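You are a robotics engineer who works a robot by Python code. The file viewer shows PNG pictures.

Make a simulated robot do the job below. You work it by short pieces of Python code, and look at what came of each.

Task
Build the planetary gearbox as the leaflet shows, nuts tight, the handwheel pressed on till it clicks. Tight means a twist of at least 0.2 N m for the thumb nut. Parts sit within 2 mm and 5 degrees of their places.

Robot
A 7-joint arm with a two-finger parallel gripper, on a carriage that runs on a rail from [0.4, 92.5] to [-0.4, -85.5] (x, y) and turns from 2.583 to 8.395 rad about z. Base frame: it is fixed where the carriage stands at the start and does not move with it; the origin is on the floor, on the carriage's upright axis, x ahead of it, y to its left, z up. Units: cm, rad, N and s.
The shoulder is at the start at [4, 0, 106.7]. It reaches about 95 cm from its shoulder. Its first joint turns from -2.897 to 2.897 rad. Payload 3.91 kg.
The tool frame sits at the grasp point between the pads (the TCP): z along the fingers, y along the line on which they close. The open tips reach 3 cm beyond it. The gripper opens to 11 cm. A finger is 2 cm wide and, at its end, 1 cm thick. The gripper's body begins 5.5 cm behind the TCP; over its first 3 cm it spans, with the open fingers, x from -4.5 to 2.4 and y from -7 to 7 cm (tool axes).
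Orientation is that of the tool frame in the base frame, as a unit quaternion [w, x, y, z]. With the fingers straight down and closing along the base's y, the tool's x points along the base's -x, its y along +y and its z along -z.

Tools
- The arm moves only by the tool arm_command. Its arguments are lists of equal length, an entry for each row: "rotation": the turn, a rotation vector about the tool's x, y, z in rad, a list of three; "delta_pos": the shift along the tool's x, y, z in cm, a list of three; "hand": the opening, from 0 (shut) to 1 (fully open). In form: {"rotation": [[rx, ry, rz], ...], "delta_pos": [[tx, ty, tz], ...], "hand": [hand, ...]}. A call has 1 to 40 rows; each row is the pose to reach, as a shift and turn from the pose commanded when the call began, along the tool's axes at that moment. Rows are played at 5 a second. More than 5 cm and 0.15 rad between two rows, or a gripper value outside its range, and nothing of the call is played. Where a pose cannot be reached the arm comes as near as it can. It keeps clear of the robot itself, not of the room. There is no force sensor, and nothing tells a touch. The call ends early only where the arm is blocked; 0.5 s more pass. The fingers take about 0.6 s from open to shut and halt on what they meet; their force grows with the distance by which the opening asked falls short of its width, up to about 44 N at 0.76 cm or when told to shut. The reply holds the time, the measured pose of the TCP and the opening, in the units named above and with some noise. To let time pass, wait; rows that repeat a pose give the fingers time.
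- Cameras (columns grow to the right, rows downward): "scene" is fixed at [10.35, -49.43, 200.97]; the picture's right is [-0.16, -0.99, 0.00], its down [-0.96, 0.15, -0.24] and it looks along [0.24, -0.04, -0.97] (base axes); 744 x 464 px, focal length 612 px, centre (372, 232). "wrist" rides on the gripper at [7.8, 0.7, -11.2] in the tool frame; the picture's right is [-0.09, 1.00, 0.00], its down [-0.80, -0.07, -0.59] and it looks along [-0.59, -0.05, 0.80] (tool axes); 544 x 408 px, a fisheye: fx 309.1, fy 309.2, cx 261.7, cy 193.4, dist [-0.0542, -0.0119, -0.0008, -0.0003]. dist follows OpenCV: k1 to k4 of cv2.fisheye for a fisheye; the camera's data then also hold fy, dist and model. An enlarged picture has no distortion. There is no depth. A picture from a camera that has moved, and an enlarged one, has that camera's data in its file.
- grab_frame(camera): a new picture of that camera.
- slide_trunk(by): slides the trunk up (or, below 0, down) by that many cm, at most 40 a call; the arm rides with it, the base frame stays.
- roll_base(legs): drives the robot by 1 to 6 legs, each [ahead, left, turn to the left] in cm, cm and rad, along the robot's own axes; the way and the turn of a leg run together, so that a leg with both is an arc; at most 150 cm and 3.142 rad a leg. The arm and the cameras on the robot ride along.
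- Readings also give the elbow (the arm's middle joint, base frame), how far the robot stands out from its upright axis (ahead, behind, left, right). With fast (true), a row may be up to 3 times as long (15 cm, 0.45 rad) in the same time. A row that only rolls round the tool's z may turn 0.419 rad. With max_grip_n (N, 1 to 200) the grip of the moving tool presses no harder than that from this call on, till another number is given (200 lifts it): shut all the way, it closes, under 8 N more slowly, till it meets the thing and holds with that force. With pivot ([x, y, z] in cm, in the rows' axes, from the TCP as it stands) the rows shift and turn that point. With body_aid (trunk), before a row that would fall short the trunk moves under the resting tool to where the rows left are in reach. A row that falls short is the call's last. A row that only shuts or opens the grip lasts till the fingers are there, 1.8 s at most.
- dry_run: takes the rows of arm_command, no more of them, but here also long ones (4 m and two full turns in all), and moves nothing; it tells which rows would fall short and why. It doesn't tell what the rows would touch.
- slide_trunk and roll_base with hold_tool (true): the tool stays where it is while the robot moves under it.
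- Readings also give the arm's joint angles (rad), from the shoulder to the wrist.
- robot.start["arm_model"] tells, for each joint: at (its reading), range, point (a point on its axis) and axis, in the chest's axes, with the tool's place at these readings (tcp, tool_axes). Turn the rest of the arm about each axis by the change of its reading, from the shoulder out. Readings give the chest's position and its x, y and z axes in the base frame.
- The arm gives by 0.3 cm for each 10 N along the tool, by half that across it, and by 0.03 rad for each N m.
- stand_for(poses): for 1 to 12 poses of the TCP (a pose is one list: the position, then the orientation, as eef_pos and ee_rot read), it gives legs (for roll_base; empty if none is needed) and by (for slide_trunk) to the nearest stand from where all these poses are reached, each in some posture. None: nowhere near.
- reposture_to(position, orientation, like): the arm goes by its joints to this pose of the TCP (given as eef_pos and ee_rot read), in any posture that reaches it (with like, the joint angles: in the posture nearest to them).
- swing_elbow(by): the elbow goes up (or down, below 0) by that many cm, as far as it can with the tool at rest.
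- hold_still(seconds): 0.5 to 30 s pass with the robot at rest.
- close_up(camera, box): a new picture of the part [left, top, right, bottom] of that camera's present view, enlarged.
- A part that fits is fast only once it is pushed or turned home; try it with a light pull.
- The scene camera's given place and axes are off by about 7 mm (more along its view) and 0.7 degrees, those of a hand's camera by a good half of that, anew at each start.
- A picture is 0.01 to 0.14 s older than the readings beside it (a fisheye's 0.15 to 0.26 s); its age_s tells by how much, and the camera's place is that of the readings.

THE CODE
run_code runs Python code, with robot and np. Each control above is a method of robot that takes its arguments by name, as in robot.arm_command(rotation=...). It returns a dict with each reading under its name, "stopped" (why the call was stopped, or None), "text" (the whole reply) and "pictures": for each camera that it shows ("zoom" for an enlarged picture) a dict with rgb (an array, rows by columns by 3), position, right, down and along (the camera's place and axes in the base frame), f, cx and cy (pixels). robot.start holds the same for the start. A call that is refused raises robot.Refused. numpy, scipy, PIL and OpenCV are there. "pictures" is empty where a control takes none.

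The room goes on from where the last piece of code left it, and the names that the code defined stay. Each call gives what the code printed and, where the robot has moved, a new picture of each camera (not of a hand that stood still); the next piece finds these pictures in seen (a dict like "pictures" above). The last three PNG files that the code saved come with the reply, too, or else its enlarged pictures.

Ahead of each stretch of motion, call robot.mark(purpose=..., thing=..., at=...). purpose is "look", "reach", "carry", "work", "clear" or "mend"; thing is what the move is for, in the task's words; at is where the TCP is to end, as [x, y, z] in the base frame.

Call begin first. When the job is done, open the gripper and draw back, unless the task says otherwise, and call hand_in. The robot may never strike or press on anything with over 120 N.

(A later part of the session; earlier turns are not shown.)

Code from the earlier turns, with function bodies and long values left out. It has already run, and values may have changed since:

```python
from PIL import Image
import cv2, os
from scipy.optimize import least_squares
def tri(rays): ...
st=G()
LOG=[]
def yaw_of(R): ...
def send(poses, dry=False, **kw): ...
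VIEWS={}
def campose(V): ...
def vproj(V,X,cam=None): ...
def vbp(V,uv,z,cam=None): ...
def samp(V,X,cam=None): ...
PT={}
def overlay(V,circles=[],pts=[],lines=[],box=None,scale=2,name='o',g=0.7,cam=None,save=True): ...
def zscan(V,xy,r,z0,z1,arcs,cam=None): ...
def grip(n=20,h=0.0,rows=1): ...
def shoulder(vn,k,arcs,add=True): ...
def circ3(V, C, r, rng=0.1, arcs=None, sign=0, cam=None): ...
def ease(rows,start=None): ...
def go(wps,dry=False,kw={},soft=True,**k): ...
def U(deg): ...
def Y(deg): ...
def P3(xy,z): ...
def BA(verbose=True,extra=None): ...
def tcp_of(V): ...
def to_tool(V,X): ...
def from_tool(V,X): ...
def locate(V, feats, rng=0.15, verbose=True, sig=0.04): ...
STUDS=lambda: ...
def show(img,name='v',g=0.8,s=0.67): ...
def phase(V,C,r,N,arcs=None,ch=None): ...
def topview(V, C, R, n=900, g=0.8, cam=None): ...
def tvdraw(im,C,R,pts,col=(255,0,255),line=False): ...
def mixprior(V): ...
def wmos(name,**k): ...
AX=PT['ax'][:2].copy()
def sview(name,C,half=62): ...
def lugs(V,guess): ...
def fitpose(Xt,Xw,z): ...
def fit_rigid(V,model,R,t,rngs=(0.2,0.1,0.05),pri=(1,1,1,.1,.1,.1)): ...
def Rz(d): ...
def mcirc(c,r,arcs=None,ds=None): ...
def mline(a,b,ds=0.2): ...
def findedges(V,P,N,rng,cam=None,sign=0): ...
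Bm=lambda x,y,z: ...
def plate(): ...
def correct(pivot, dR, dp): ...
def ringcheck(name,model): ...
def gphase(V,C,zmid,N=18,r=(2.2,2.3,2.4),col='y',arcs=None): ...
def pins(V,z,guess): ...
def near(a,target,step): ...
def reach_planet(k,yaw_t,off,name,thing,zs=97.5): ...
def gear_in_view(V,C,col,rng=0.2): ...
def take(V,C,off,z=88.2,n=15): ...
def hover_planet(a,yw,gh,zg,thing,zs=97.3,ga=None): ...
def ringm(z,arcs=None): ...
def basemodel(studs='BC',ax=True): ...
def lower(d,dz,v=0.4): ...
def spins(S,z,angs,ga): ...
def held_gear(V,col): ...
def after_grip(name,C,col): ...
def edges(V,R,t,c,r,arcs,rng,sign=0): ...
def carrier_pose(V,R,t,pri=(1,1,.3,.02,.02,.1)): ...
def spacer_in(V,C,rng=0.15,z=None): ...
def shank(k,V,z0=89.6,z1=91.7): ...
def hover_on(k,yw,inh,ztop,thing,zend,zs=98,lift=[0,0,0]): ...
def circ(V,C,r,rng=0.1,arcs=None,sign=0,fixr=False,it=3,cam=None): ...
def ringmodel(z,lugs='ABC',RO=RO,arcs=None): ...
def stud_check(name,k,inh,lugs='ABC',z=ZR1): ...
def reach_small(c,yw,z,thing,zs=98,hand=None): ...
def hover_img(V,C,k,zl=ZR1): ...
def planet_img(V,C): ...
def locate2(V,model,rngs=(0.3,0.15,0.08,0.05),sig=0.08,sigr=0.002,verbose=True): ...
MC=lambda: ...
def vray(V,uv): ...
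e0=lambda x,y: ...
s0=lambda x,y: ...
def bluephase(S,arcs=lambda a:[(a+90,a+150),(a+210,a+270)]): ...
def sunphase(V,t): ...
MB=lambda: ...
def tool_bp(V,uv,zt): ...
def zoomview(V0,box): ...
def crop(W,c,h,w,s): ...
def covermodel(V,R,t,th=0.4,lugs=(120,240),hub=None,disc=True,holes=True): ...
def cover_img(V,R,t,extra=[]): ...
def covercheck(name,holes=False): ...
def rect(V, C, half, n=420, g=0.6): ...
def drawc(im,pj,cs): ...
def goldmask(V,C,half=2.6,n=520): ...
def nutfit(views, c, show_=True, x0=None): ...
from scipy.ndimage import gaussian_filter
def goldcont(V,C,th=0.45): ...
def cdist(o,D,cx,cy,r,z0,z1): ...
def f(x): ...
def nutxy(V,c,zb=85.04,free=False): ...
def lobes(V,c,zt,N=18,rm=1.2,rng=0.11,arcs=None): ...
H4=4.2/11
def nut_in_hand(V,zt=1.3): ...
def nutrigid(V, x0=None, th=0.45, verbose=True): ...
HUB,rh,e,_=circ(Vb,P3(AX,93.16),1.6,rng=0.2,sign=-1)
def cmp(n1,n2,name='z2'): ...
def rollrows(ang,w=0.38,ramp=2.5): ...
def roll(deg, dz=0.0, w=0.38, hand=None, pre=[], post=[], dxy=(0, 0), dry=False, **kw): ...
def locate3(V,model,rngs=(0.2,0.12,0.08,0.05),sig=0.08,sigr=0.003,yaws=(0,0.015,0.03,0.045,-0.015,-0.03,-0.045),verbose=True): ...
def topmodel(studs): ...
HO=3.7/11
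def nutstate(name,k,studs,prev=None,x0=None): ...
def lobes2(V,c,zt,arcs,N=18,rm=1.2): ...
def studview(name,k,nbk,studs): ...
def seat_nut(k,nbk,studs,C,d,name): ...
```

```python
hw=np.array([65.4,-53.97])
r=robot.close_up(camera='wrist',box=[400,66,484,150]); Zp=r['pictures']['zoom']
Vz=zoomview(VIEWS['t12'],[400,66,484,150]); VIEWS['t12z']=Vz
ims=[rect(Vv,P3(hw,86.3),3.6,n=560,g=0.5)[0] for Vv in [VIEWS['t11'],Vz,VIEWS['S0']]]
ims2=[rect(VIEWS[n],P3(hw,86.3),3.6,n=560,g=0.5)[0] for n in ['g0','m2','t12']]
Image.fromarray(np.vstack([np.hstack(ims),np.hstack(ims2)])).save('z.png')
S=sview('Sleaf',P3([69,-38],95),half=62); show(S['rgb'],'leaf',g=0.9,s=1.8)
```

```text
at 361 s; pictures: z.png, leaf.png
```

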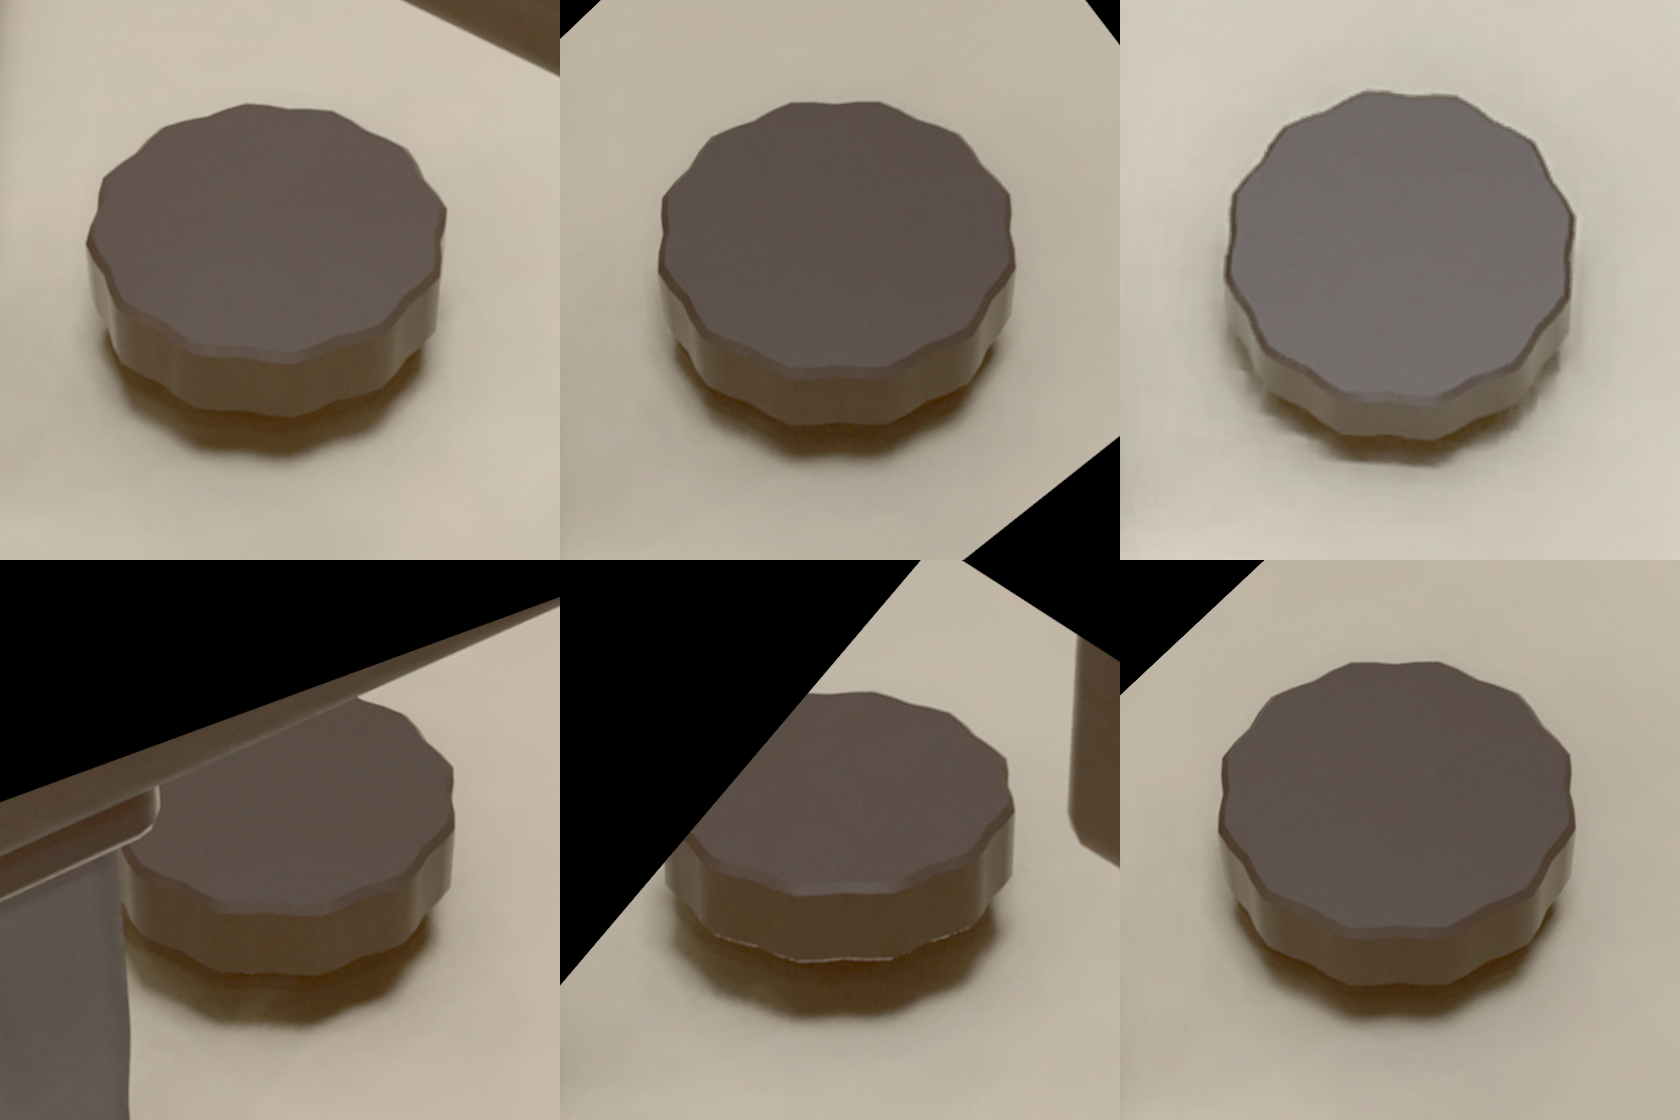

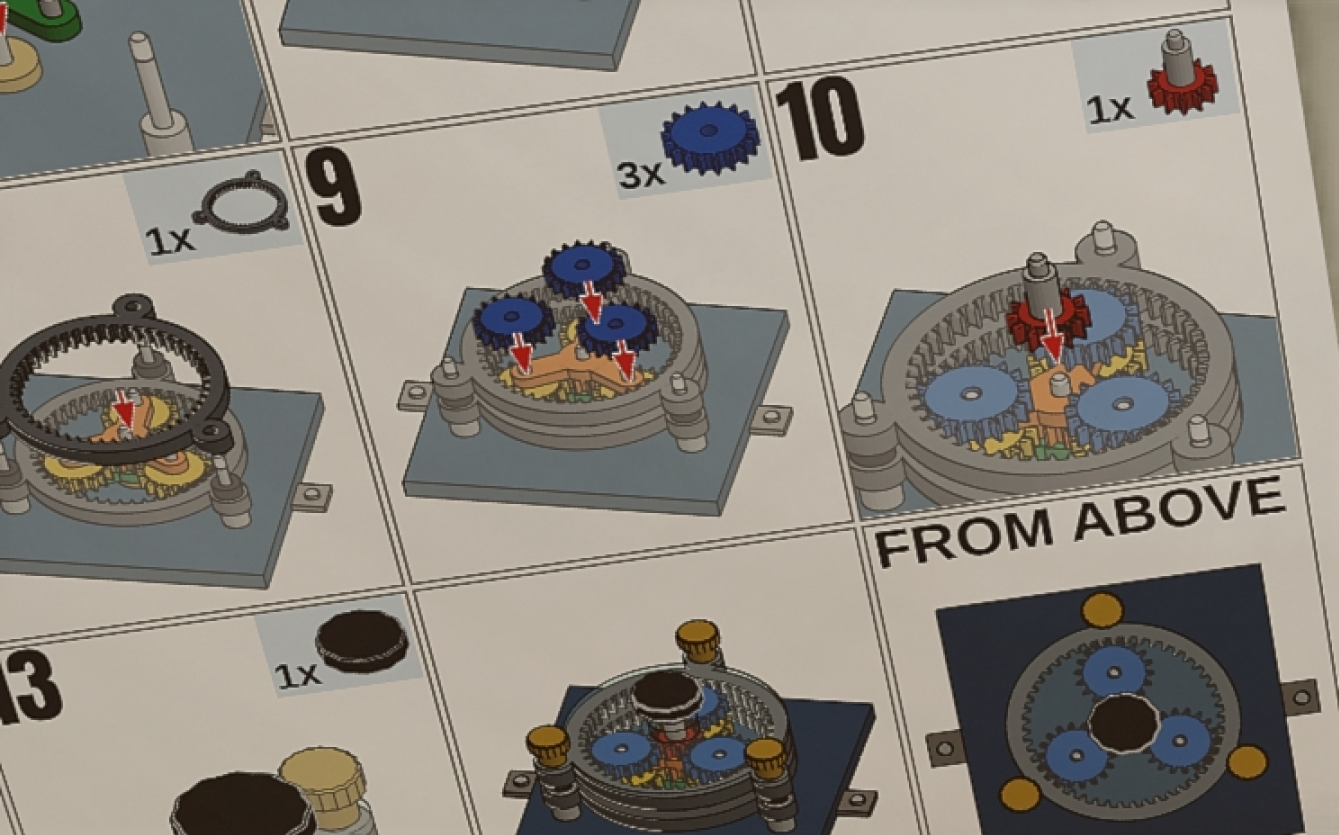

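```python
def hwedge(V,c,z,r0,ph,amp=0.055,rng=0.15,arcs=None,cam=None):
    th=np.radians(np.arange(0,360,2.)) if arcs is None else np.radians(np.concatenate([np.arange(a,b,2.) for a,b in arcs]))
    rr=r0+amp*np.cos(12*(th-np.radians(ph))); N=np.stack([np.cos(th),np.sin(th),0*th],1)
    return P3(c,z)+rr[:,None]*N,N
def darkcont(V,C,half=3.6,n=720):
    o=campose(V)[0]; C=np.array(C,float); a=(C-o)/np.linalg.norm(C-o); r=np.cross(a,[0,0,1.]); r/=np.linalg.norm(r); d=np.cross(a,r)
    t=(np.arange(n)+.5)/n*2*half-half; X=C+t[None,:,None]*r+t[:,None,None]*d
    I=gaussian_filter(samp(V,X,None).astype(float).sum(2),1.0); bg=np.median(I[60:110,300:420]); fg=np.median(I[280:340,330:390])
    mk=(I<(bg+fg)/2).astype(np.uint8); k,lab,stt,_=cv2.connectedComponentsWithStats(mk); mk=(lab==lab[310,360]).astype(np.uint8)
    cn=max(cv2.findContours(mk,cv2.RETR_EXTERNAL,cv2.CHAIN_APPROX_NONE)[0],key=len)[:,0]; cn=cn[cn[:,1]<330][::3]
    D=X[cn[:,1],cn[:,0]]-o; return o,D/np.linalg.norm(D,axis=1)[:,None]
data=[darkcont(VIEWS[n],P3(hw,86.3)) for n in ['t11','t12z','S0']]
def hwres(o,D,x):
    out=[]
    for z,dr in [(x[2],-0.1),(x[2]-0.1,0),(x[2]-0.3,0),(x[2]-0.6,0)]:
        P=o+D*((z-o[2])/D[:,2])[:,None]; a=np.arctan2(P[:,1]-x[1],P[:,0]-x[0])
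        out.append(np.hypot(P[:,0]-x[0],P[:,1]-x[1])-(x[3]+dr+x[4]*np.cos(12*(a-np.radians(x[5])))))
    return np.min(out,0)
best=None
for ph in (0,10,20):
    s=least_squares(lambda x:np.concatenate([hwres(o,D,x) for o,D in data]),[65.4,-53.97,87.2,2.2,0.05,ph],loss='cauchy',f_scale=0.04)
    if best is None or s.cost<best.cost: best=s
hx=best.x; print(hx.round(3),np.median(abs(best.fun)))
for o,D in data:
    s=least_squares(lambda y:hwres(o,D,[y[0],y[1],hx[2],y[2],hx[4],y[3]]),[hx[0],hx[1],hx[3],hx[5]],loss='cauchy',f_scale=0.04); print(s.x.round(3),np.median(abs(s.fun)),o)
ims=[]
for n in ['t11','t12z','S0','m2']:
    im,pj=rect(VIEWS[n],P3(hw,86.3),3.3,n=440,g=0.5); ims.append(drawc(im,pj,[(P3(hx[:2],hx[2]),hx[3]-0.1),(P3(hx[:2],hx[2]-1.2),hx[3]),(P3(hx[:2],85.04),0.9)]))
Image.fromarray(np.hstack(ims)).save('z.png')
overlay(VIEWS['t11'],lines=[[[62.6,-49.8,85.1],[62.6+0.65*12,-49.8,85.1+12]],[[62.6,-49.8,85.1],[62.6,-40,85.1]]],box=[1500,0,2373,1186],scale=1.0)
```

```text
[ 65.389 -53.933  87.396   2.217  -0.047  20.979] 0.018850214652480934
[ 65.402 -53.816   2.217  21.328] 0.004496526618689156 [ 46.563 -53.516 106.463]
[ 65.387 -53.929   2.214  21.146] 0.004298842251275747 [ 50.1   -51.392 106.452]
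[ 65.381 -53.969   2.225  21.121] 0.00412554080984151 [  9.96  -49.028 201.486]
at 361 s; pictures: z.png, o.png
```

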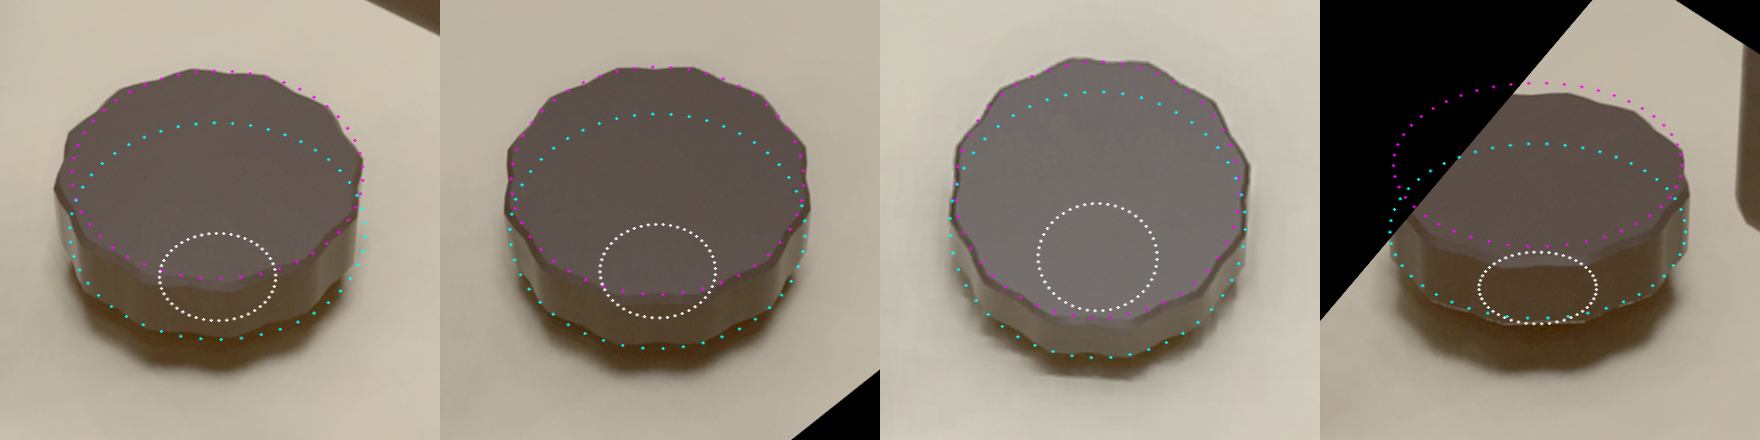

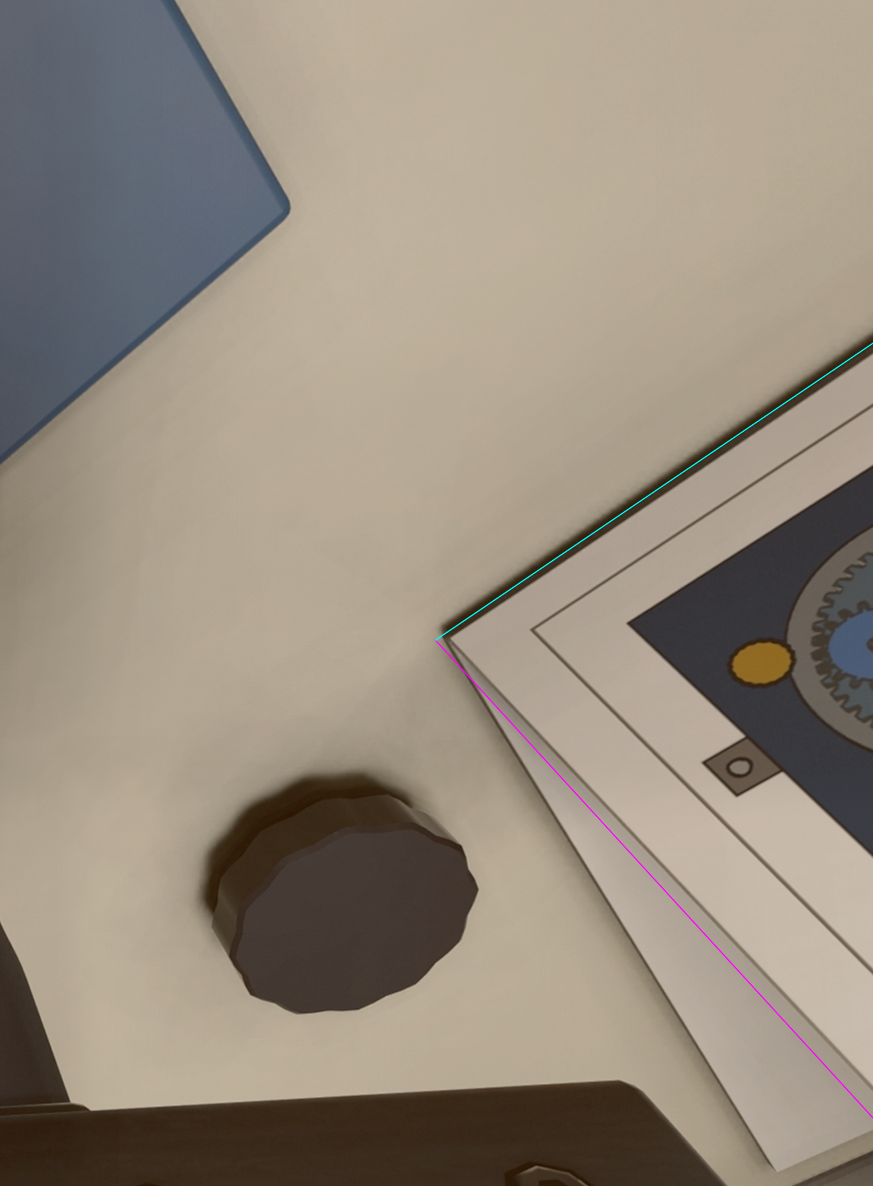

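```python
S=sview('Shand',P3([54,-55],103),half=62)
p,R=st.p,st.R
def tb(x0,x1,y0,y1,z): return [p+R@np.array(v) for v in [(x0,y0,z),(x1,y0,z),(x1,y1,z),(x0,y1,z),(x0,y0,z)]]
overlay(S,lines=[tb(-4.5,2.4,-7,7,-5.5),tb(-4.5,2.4,-7,7,-8.5),tb(5.8,9.8,-1.3,2.7,-11.2),[[62.6,-49.8,85.1],[79,-49.8,110]]],box=[0,0,744,464],scale=2,g=0.8)
S2=sview('Sl13',P3([66,-30],90),half=62); show(S2['rgb'],'leaf',g=0.9,s=1.8)
```

```text
at 361 s; pictures: o.png, leaf.png
```

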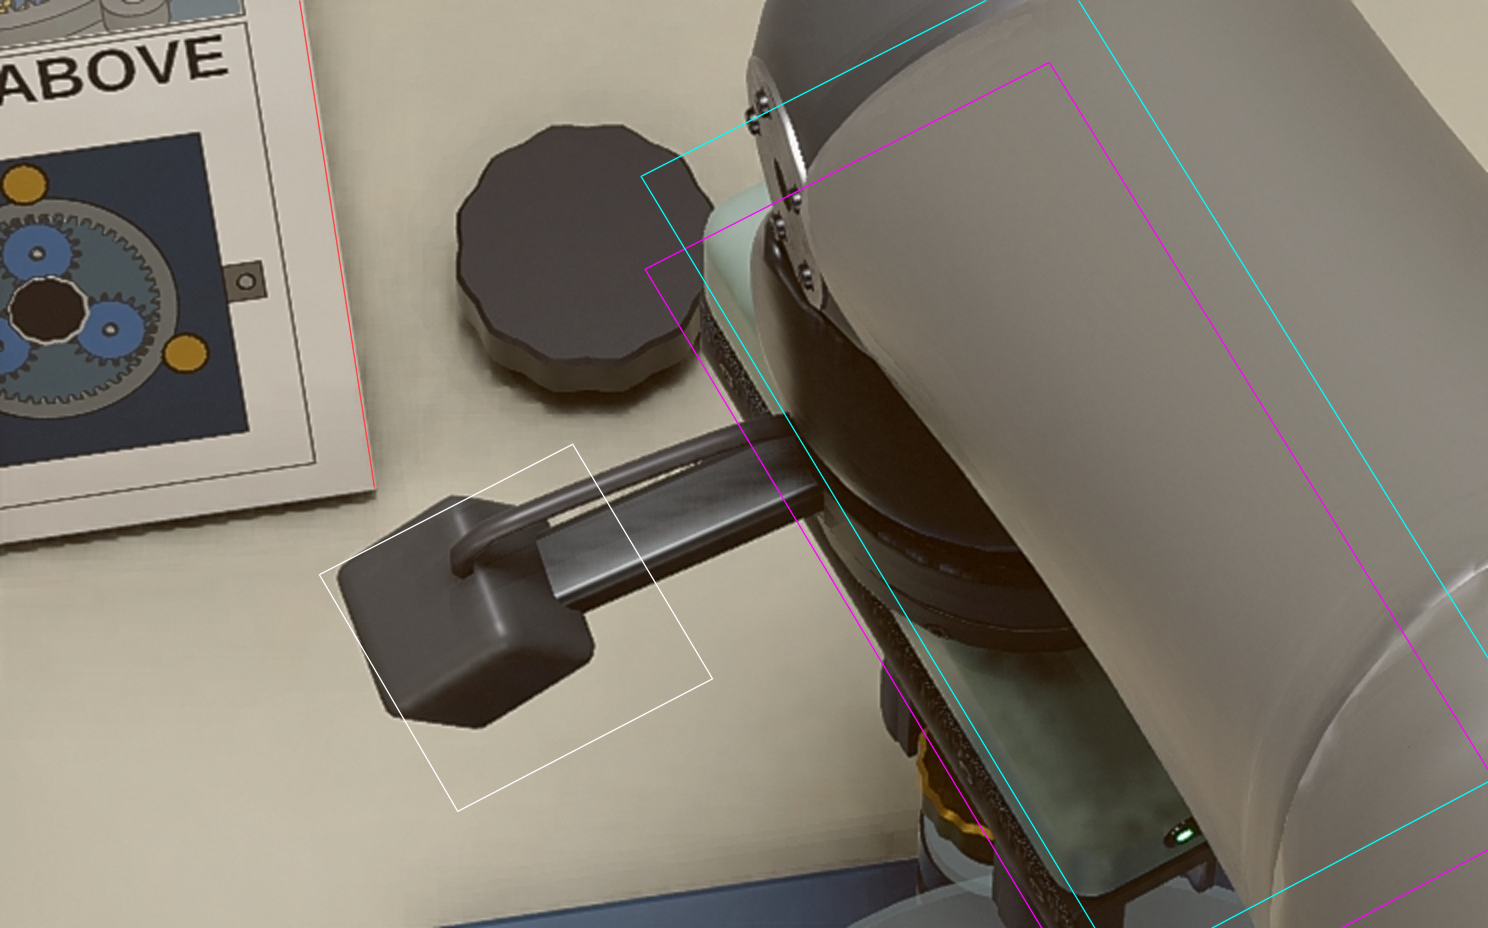

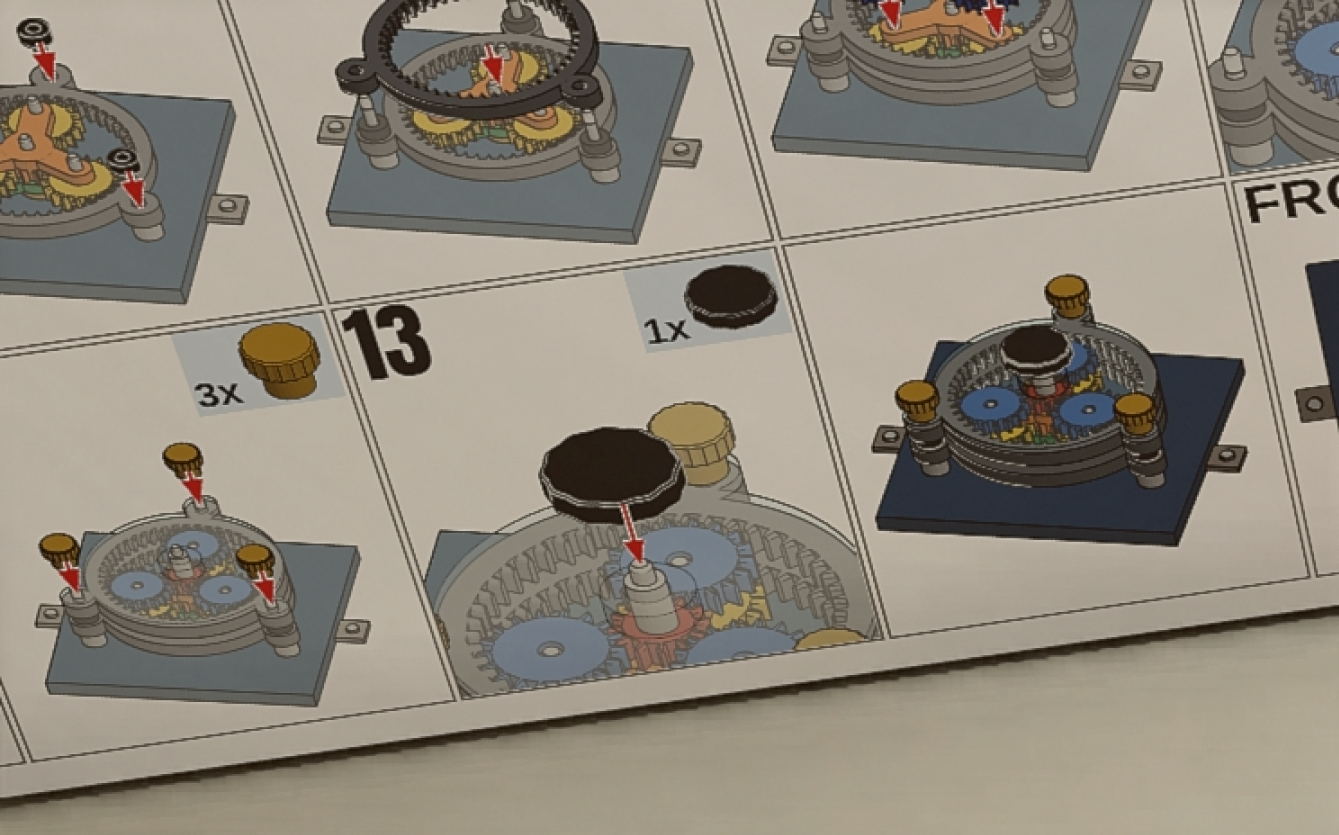

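```python
robot.mark(purpose='clear',thing='thumb nut',at=P3(st.p,99.0).tolist())
send([(st.p.copy(),st.R.copy(),H4)])
V=nutstate('t13','A','')
hw=np.array([65.39,-53.95]); yw=-97; tg=P3(hw,91.2); H6=6.0/11
wps=[(P3(st.p,99.3),st.R),(P3(tg+[-1.5,-0.8,0],98.0),Y(yw)),(P3(tg,94),Y(yw)),(tg,Y(yw))]
go(wps+[(P3(tg,88.7),Y(yw))],rad=1.5,dry=True)
robot.mark(purpose='reach',thing='handwheel',at=P3(hw,88.7).tolist())
go(wps,rad=1.5,hand=H6,hspan=(0.2,0.7))
V=wmos('u0')
def hwfit(V,c,z=87.36,free=False):
    best=None
    for ph in np.arange(0,30,5.):
        x=np.array([c[0],c[1],z,ph]); 
        for rng in (0.25,0.12,0.07):
            P,N=hwedge(V,x[:2],x[2],2.117,x[3],amp=0.047); uv,nn,w,off=findedges(V,P,N,rng)
            yw=yaw_of(V['R']); fw=N@U(np.degrees(yw)); w=w*(fw>0.35)*1.0+w*0.0
            P2,N2=hwedge(V,x[:2],x[2]-1.2,2.217,x[3],amp=0.047); uv2,nn2,w2,_=findedges(V,P2,N2,rng,sign=1); w2=w2*(fw<-0.75)*0.0
            P3_,N3=hwedge(V,x[:2],x[2],2.117,x[3],amp=0.047); w3=findedges(V,P,N,min(rng,0.07))
            f=lambda y:np.r_[w*((vproj(V,hwedge(V,y[:2],y[2] if free else z,2.117,y[3],amp=0.047)[0])-uv)*nn).sum(1)]
            s=least_squares(f,x,loss='cauchy',f_scale=1.0,x_scale=[1,1,1,20]); x=s.x
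        if best is None or s.cost<best[0]: best=(s.cost,x,np.median(abs(s.fun[w>.3])))
    return best[1],best[2]
x,e=hwfit(V,hw); print(x,e,hwfit(V,x[:2],free=True)); print('in tool',to_tool(V,P3(x[:2],87.36)))
im,pj=rect(V,P3(x[:2],86.8),4.2,n=900,g=0.5); Image.fromarray(drawc(im,pj,[(P3(x[:2],87.36),2.117),(P3(x[:2],86.16),2.217)])).save('z.png')
```

```text
t 361.8 pos [ 52.35 -58.91  95.54] err [-0.064 -0.12  -0.007] roterr [0.0017, 0.0006, 0.0036] yaw -69.80 w 4.21 q [0.443, 0.513, 0.443, 1.881, -0.286, 0.813, 1.367] stop None
 loc 18.1 [(59, 0.3), (0, None), (8, 0.1), (22, 0.2), (126, 0.2)] 
  tcp [ 52.255 -58.738  95.586] tcp-cmd [-0.159  0.052  0.039] rot-cmd [0.0018, -0.0072, 0.0064]
 nut top z 94.38 foot-cover 0.02 phase 6.0 phase-yaw -4.4 score 0.052 yaw -69.63 top in tool [-0.012  0.104  1.207]
every row is in reach
t 364.0 pos [ 65.26 -54.02  91.06] err [-0.13 -0.07 -0.14] roterr [0.0002, 0.0028, 0.0005] yaw -96.97 w 6.0 q [0.169, 0.841, 0.286, 1.382, -0.262, 0.958, 1.871] stop None
[ 65.527 -53.818  87.36    6.051] 0.36138028193840555 (array([ 65.546, -53.708,  87.523,   6.284]), np.float64(0.2794440840588648))
in tool [0.191 0.185 3.77 ]
at 364 s; pictures: scene, wrist, z.png
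```

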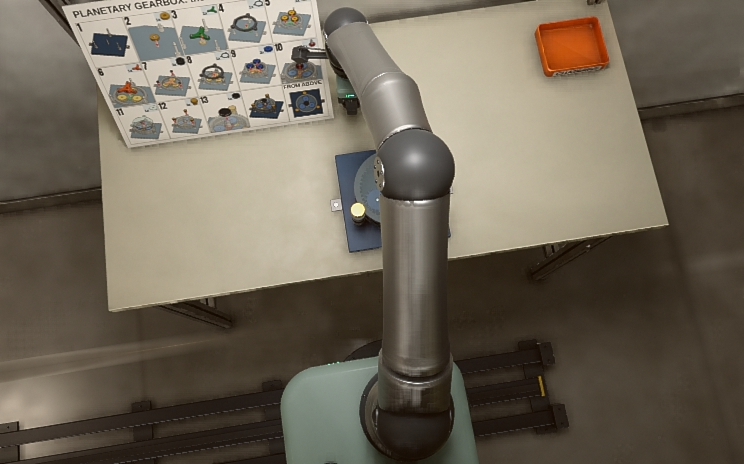

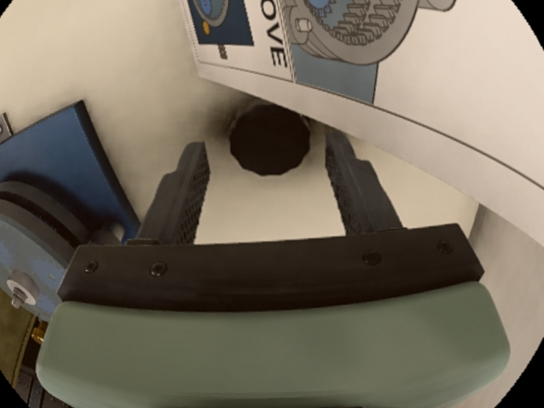

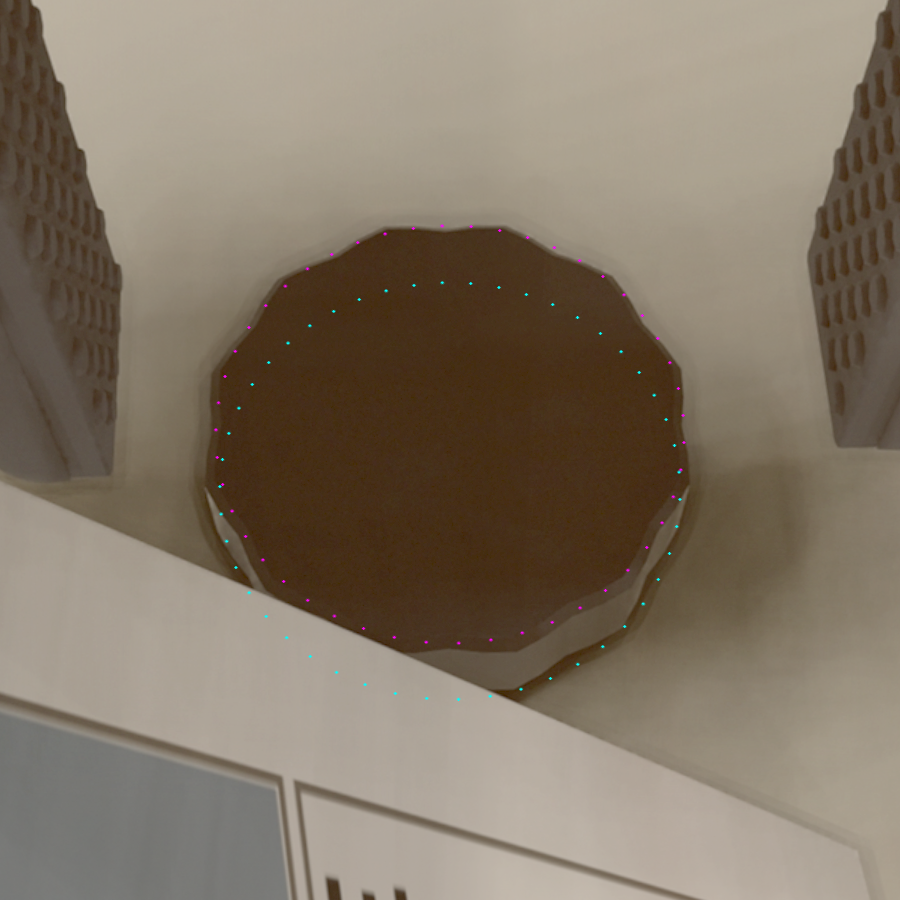

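```python
take(V,P3([65.535,-53.77],87.36),0.0,z=88.75,n=44)
V=wmos('u1'); x,e=hwfit(V,[65.53,-53.78]); xf=hwfit(V,x[:2],free=True); print(x,e,xf); print('top in tool',to_tool(V,P3(x[:2],87.36)),to_tool(V,xf[0][:3]),'table in tool',to_tool(V,P3(x[:2],85.04)))
im,pj=rect(V,P3(x[:2],86.8),3.6,n=900,g=0.5); Image.fromarray(drawc(im,pj,[(P3(x[:2],87.36),2.117),(P3(x[:2],86.16),2.217)])).save('z.png')
```

```text
t 365.3 pos [ 65.66 -53.69  88.79] err [0.06  0.045 0.04 ] roterr [0.0002, 0.0028, 0.0005] yaw -96.97 w 6.0 q [0.171, 0.883, 0.297, 1.379, -0.288, 0.923, 1.89] stop None
t 366.3 pos [ 65.66 -53.7   88.77] err [0.06  0.035 0.02 ] roterr [0.0002, 0.0028, 0.0005] yaw -96.97 w 4.33 q [0.169, 0.885, 0.295, 1.379, -0.288, 0.923, 1.89] stop None
[ 65.629 -53.765  87.36    6.042] 0.2515050474701619 (array([ 65.628, -53.773,  87.35 ,   6.052]), np.float64(0.25405157736833395))
top in tool [-0.048  0.007  1.4  ] [-0.056  0.007  1.41 ] table in tool [-0.047  0.01   3.72 ]
at 366 s; pictures: scene, wrist, z.png
```

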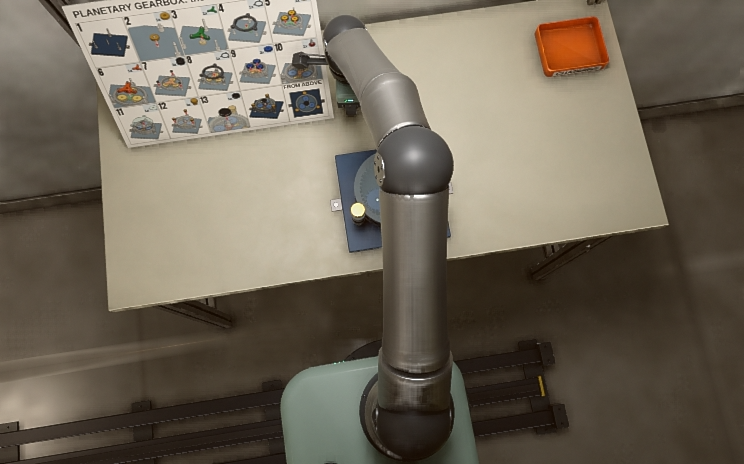

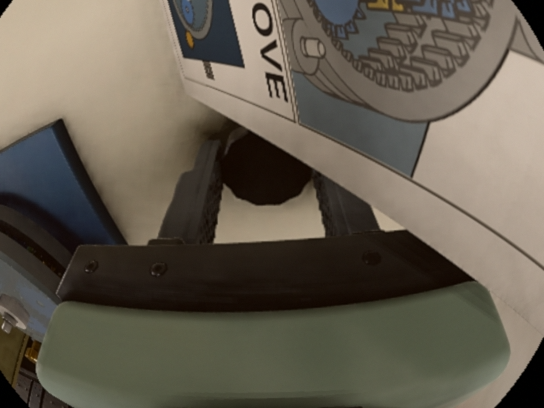

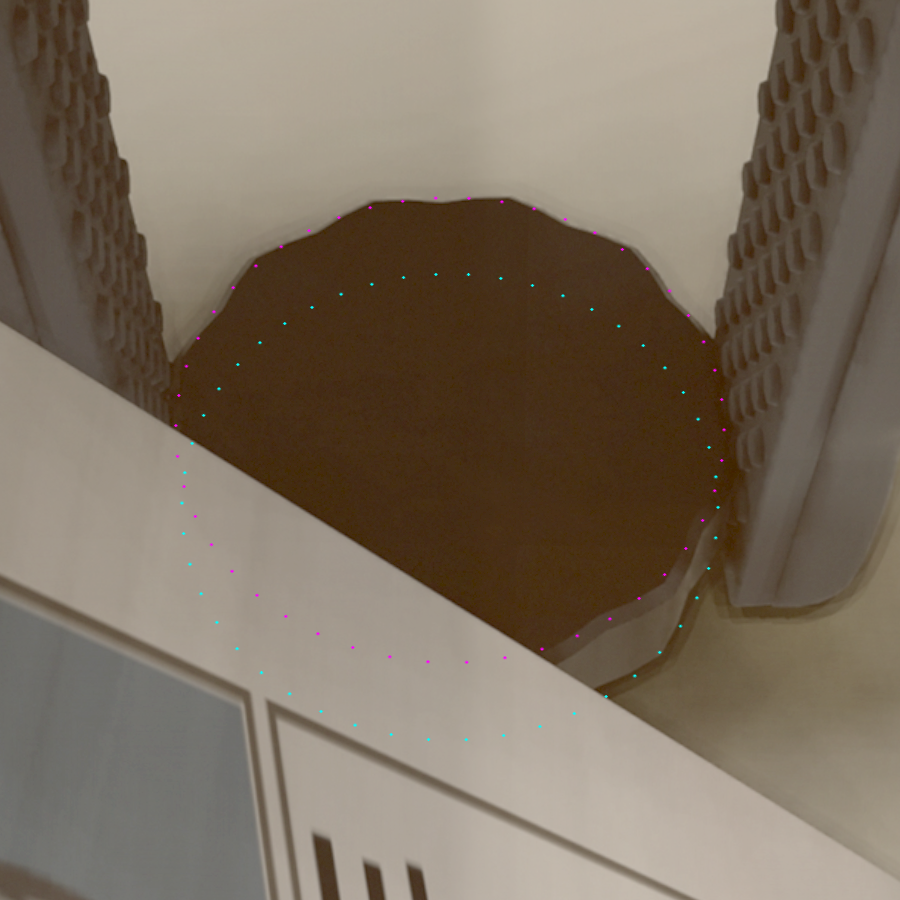

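```python
hb=np.array([-0.05,0.008,3.72])
rays=[]
for n in ['r2b','r7','r9','r11','r17','s2','s4','s6','s8','s10','s11','t11','t12','t13']:
    Vv=VIEWS[n]; C,r,e,_=circ(Vv,P3(AX+[-.035,-.02],94.67),.24,rng=0.07,sign=-1); Ch,rh_,eh,_=circ(Vv,HUB,1.6,rng=0.1,sign=-1)
    o=campose(Vv)[0]; C2=C-(Ch-HUB); rays.append((o,(C2-o)/np.linalg.norm(C2-o))); print(n,(C-P3(AX,0))[:2],round(r,3),round(e,4),(Ch-HUB)[:2],round(rh_,3))
X,res=tri(rays); print(X,X-P3(AX,0),np.round(res,3))
R=st.R.copy(); tg=P3(AX+[-.03,-.02],94.67+4.4)-R@hb
wps=[(st.p+[-0.8,-0.3,4],R),(P3([57,-56.5],101.5),R),(P3(tg+[2,0.3,0],103.0),R),(tg,R)]
go(wps,rad=2,dry=True)
robot.mark(purpose='carry',thing='handwheel',at=P3(AX,97.5).tolist())
go(wps,rad=2)
V=wmos('u2'); locate3(V,topmodel(''),yaws=(0,0.01,-0.01))
overlay(V,[(X,.24),(HUB,rh),(from_tool(V,hb)+[0,0,2.32],2.117)]+[(P3(PT['st'+k],94.36),1.2) for k in 'ABC'],lines=[m[0] for m in plate()],box=[0,0,2373,1186],scale=0.7)
```

```text
r2b [-0.011 -0.031] 0.272 0.0084 [0. 0.] 1.599
r7 [-0.019 -0.037] 0.276 0.0107 [0.    0.003] 1.601
r9 [-0.011 -0.035] 0.273 0.0116 [0.001 0.002] 1.601
r11 [-0.011 -0.034] 0.273 0.0112 [0.    0.003] 1.601
r17 [-0.087  0.028] 0.282 0.0033 [ 0.004 -0.002] 1.598
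s2 [-0.018  0.085] 0.259 0.008 [ 0.008 -0.003] 1.592
s4 [-0.025  0.096] 0.262 0.0077 [ 0.003 -0.001] 1.592
s6 [-0.025  0.098] 0.262 0.0071 [ 0.002 -0.001] 1.594
s8 [-0.018  0.094] 0.259 0.0053 [ 0.001 -0.001] 1.6
s10 [-0.036  0.096] 0.264 0.0078 [ 0.001 -0.003] 1.597
s11 [0.017 0.017] 0.298 0.0104 [ 0.003 -0.   ] 1.596
t11 [-0.037  0.014] 0.248 0.0056 [-0. -0.] 1.6
t12 [-0.04   0.055] 0.26 0.0134 [-0.  0.] 1.6
t13 [-0.041  0.046] 0.258 0.0114 [ 0.001 -0.   ] 1.599
[ 44.036 -58.621  94.607] [-0.04   0.02  94.607] [0.02  0.014 0.014 0.013 0.04  0.019 0.017 0.017 0.013 0.014 0.06  0.031 0.029 0.03 ]
every row is in reach
t 368.8 pos [ 44.18 -58.55 102.86] err [0.136 0.06  0.07 ] roterr [0.0002, 0.0028, 0.0005] yaw -96.97 w 4.33 q [0.426, 0.19, 0.358, 2.086, -0.087, 0.881, 1.674] stop None
 loc 22.1 [(60, 0.3), (5, 2.7), (90, 0.1), (13, 0.1), (70, 0.2)] 
  tcp [ 43.944 -58.495 102.899] tcp-cmd [-0.1    0.115  0.109] rot-cmd [-0.0033, -0.0074, 0.002]
at 369 s; pictures: scene, wrist, o.png
```

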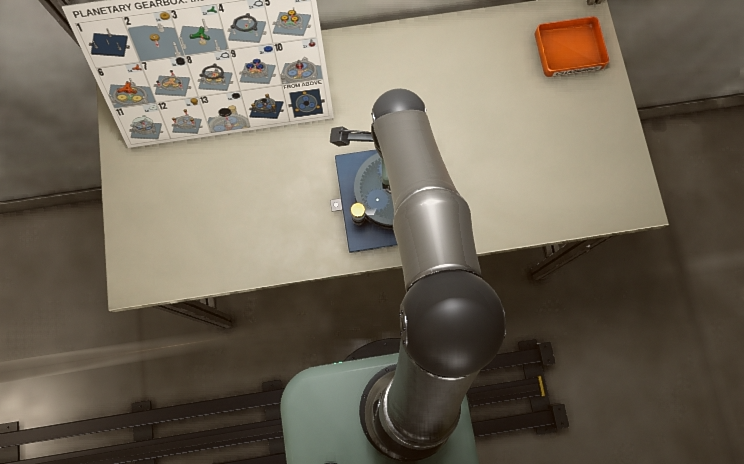

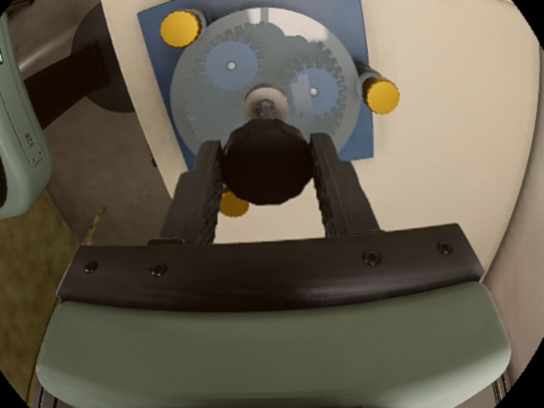

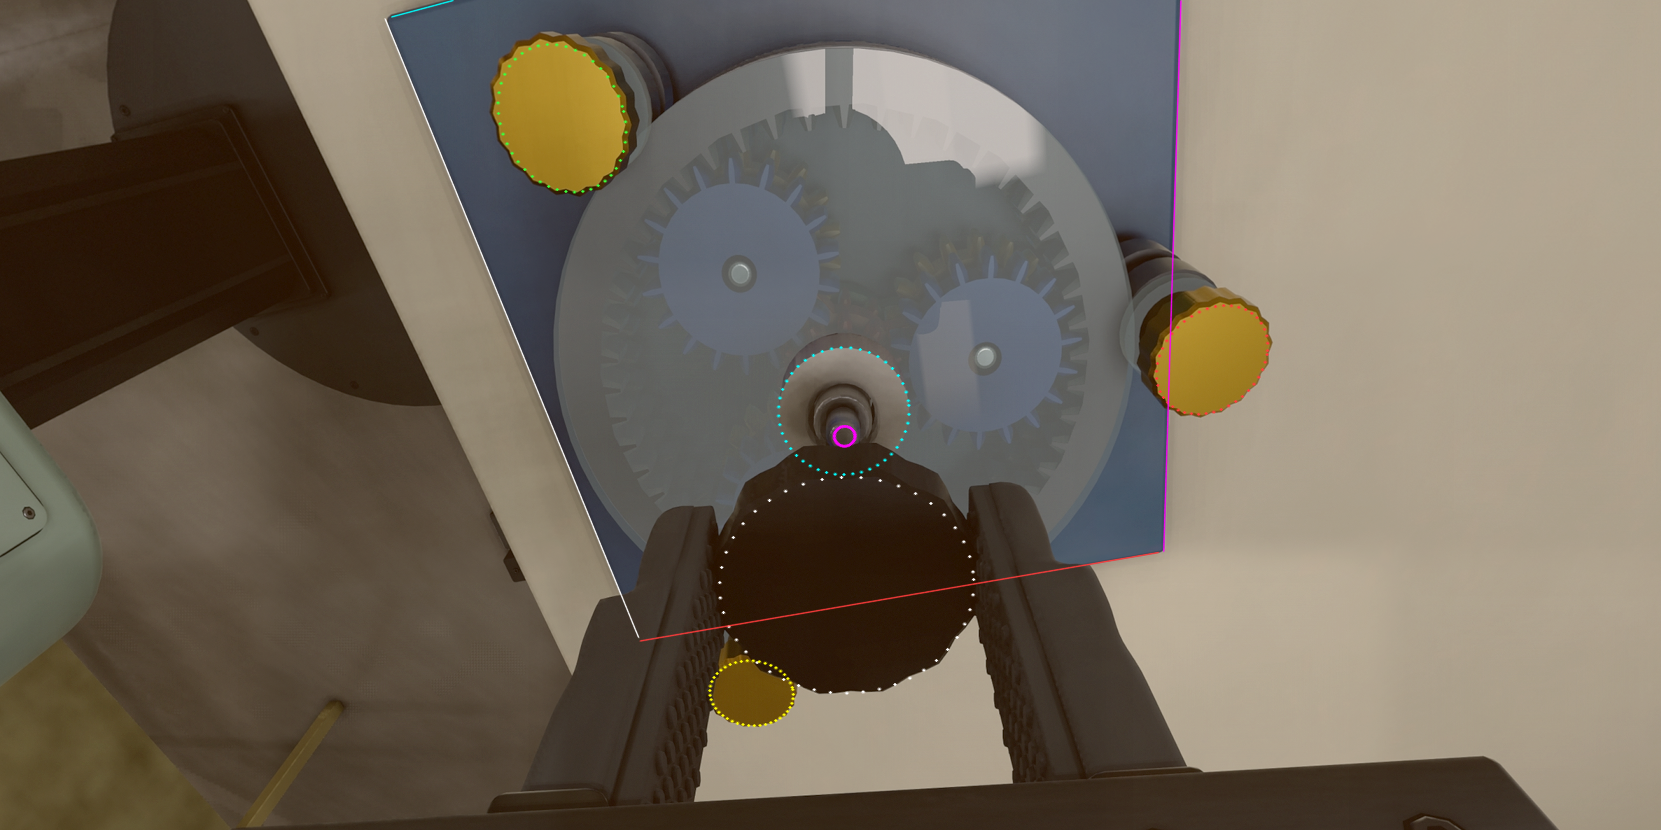

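```python
def nuttop(V,c,z=94.37):
    best=None
    for ph in np.arange(0,20,4.):
        x=np.array([c[0],c[1],ph,1.2])
        def mk(y):
            th=np.radians(np.arange(0,360,2.5)); N=np.stack([np.cos(th),np.sin(th),0*th],1); tr=1-2*abs((18*(th-np.radians(y[2]))/np.pi+1)%2-1)
            return P3(y[:2],z)+(y[3]+0.035*tr)[:,None]*N,N
        for rng in (0.1,0.07,0.05):
            P,N=mk(x); uv,nn,w,off=findedges(V,P,N,rng,sign=-1)
            s=least_squares(lambda y:w*((vproj(V,mk(y)[0])-uv)*nn).sum(1),x,loss='cauchy',x_scale=[1,1,20,1]); x=s.x
        if best is None or s.cost<best[0]: best=(s.cost,x,np.median(abs(s.fun)),mk(x))
    return best
for k in 'AB':
    b=nuttop(V,PT['st'+k]); print(k,b[1][:2]-PT['st'+k][:2],b[1][2:],b[2])
x,e=hwfit(V,from_tool(V,hb)[:2],z=from_tool(V,hb)[2]+2.32); print('hw top in tool',to_tool(V,x[:3]),e)
Cs,rs_,e,_=circ(V,P3(X,94.61),.27,rng=0.07,arcs=[(-10,170)]); print('stub',Cs-X,rs_,e)
Cs2,rs2,e,_=circ(V,P3(X,93.75),.7,rng=0.1,arcs=[(-10,170)]); print('shoulder',Cs2-X,rs2,e)
im,pj=rect(V,P3(X,94.2),1.9,n=900,g=0.5); Image.fromarray(drawc(im,pj,[(P3(X,94.61),.27),(P3(X,93.75),.7),(HUB,1.6),(P3(X,93.75),.4)])).save('z.png')
print('foot-stub',from_tool(V,hb)-X, -st.R@(to_tool(V,X)-hb))
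```

```text
A [-0.02   0.032] [4.086 1.223] 0.12067654249727683
B [-0.044  0.049] [3.821 1.219] 0.15418950746302112
hw top in tool [-0.065  0.036  1.4  ] 0.6410632342201619
stub [-0.047 -0.038  0.003] 0.2837003226704882 0.0025077785371784658
shoulder [-0.053 -0.118 -0.857] 0.7161282069434873 0.009099404549763566
foot-stub [-0.063  0.063  4.573] [-0.029  0.048  4.573]
at 369 s; pictures: z.png
```

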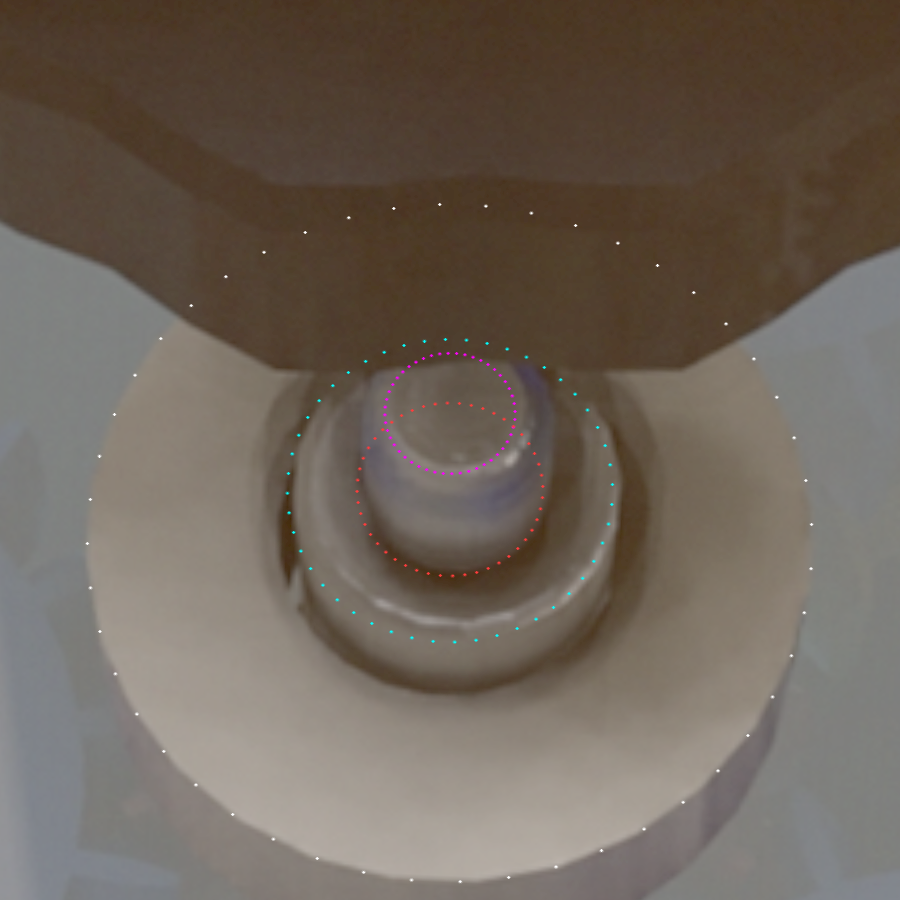

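```python
STUB=X+np.array([-0.035,-0.02,0.04]); NT={k:nuttop(V,PT['st'+k])[3] for k in 'AB'}
def finalmodel(): return plate()+[NT[k]+(-1,) for k in 'AB']
pn=st.p+[0.0,-0.06,0]; pn[2]=95.0+hb[2]
go([(P3(pn,pn[2]+1.5),st.R),(pn,st.R)],v=1.3,rad=0.4)
def hwstate(name,prev=None):
    V=wmos(name); locate3(V,finalmodel(),yaws=(0,0.006,-0.006)); p,R=tcp_of(V); c=from_tool(V,hb)
    x,e=hwfit(V,c[:2],z=c[2]+2.32); print(' foot-stub',c-STUB,'foot z %.2f'%c[2],'top in tool (fixed z)',to_tool(V,x[:3]),round(e,2))
    if prev:
        a,b=[VIEWS[n]['rgb'][600:1020,990:1430].astype(np.float32) for n in (prev,name)]
        Image.fromarray(cv2.resize((255*(np.hstack([a,b])/255)**.5).astype(np.uint8),None,fx=1.8,fy=1.8,interpolation=cv2.INTER_CUBIC)).save('z2.png')
    return V,c
V,c=hwstate('u3','u2')
overlay(V,[(STUB,.27),(from_tool(V,hb)+[0,0,2.32],2.117)],lines=[m[0] for m in finalmodel()],box=[0,0,2373,1186],scale=0.7)
```

```text
t 370.2 pos [ 43.95 -58.7   98.68] err [-0.094 -0.03  -0.04 ] roterr [0.0002, 0.0028, 0.0033] yaw -96.81 w 4.33 q [0.403, 0.26, 0.337, 2.135, -0.126, 0.766, 1.707] stop None
 loc 34.3 [(60, 0.3), (1, 3.9), (84, 0.1), (22, 0.2), (97, 0.2), (144, 0.2)] 
  tcp [ 43.867 -58.545  98.707] tcp-cmd [-0.176  0.125 -0.013] rot-cmd [-0.0024, -0.0065, 0.0025]
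 foot-stub [-0.107  0.037  0.34 ] foot z 94.99 top in tool (fixed z) [-0.058  0.01   1.4  ] 0.59
at 370 s; pictures: scene, wrist, z2.png, o.png
```

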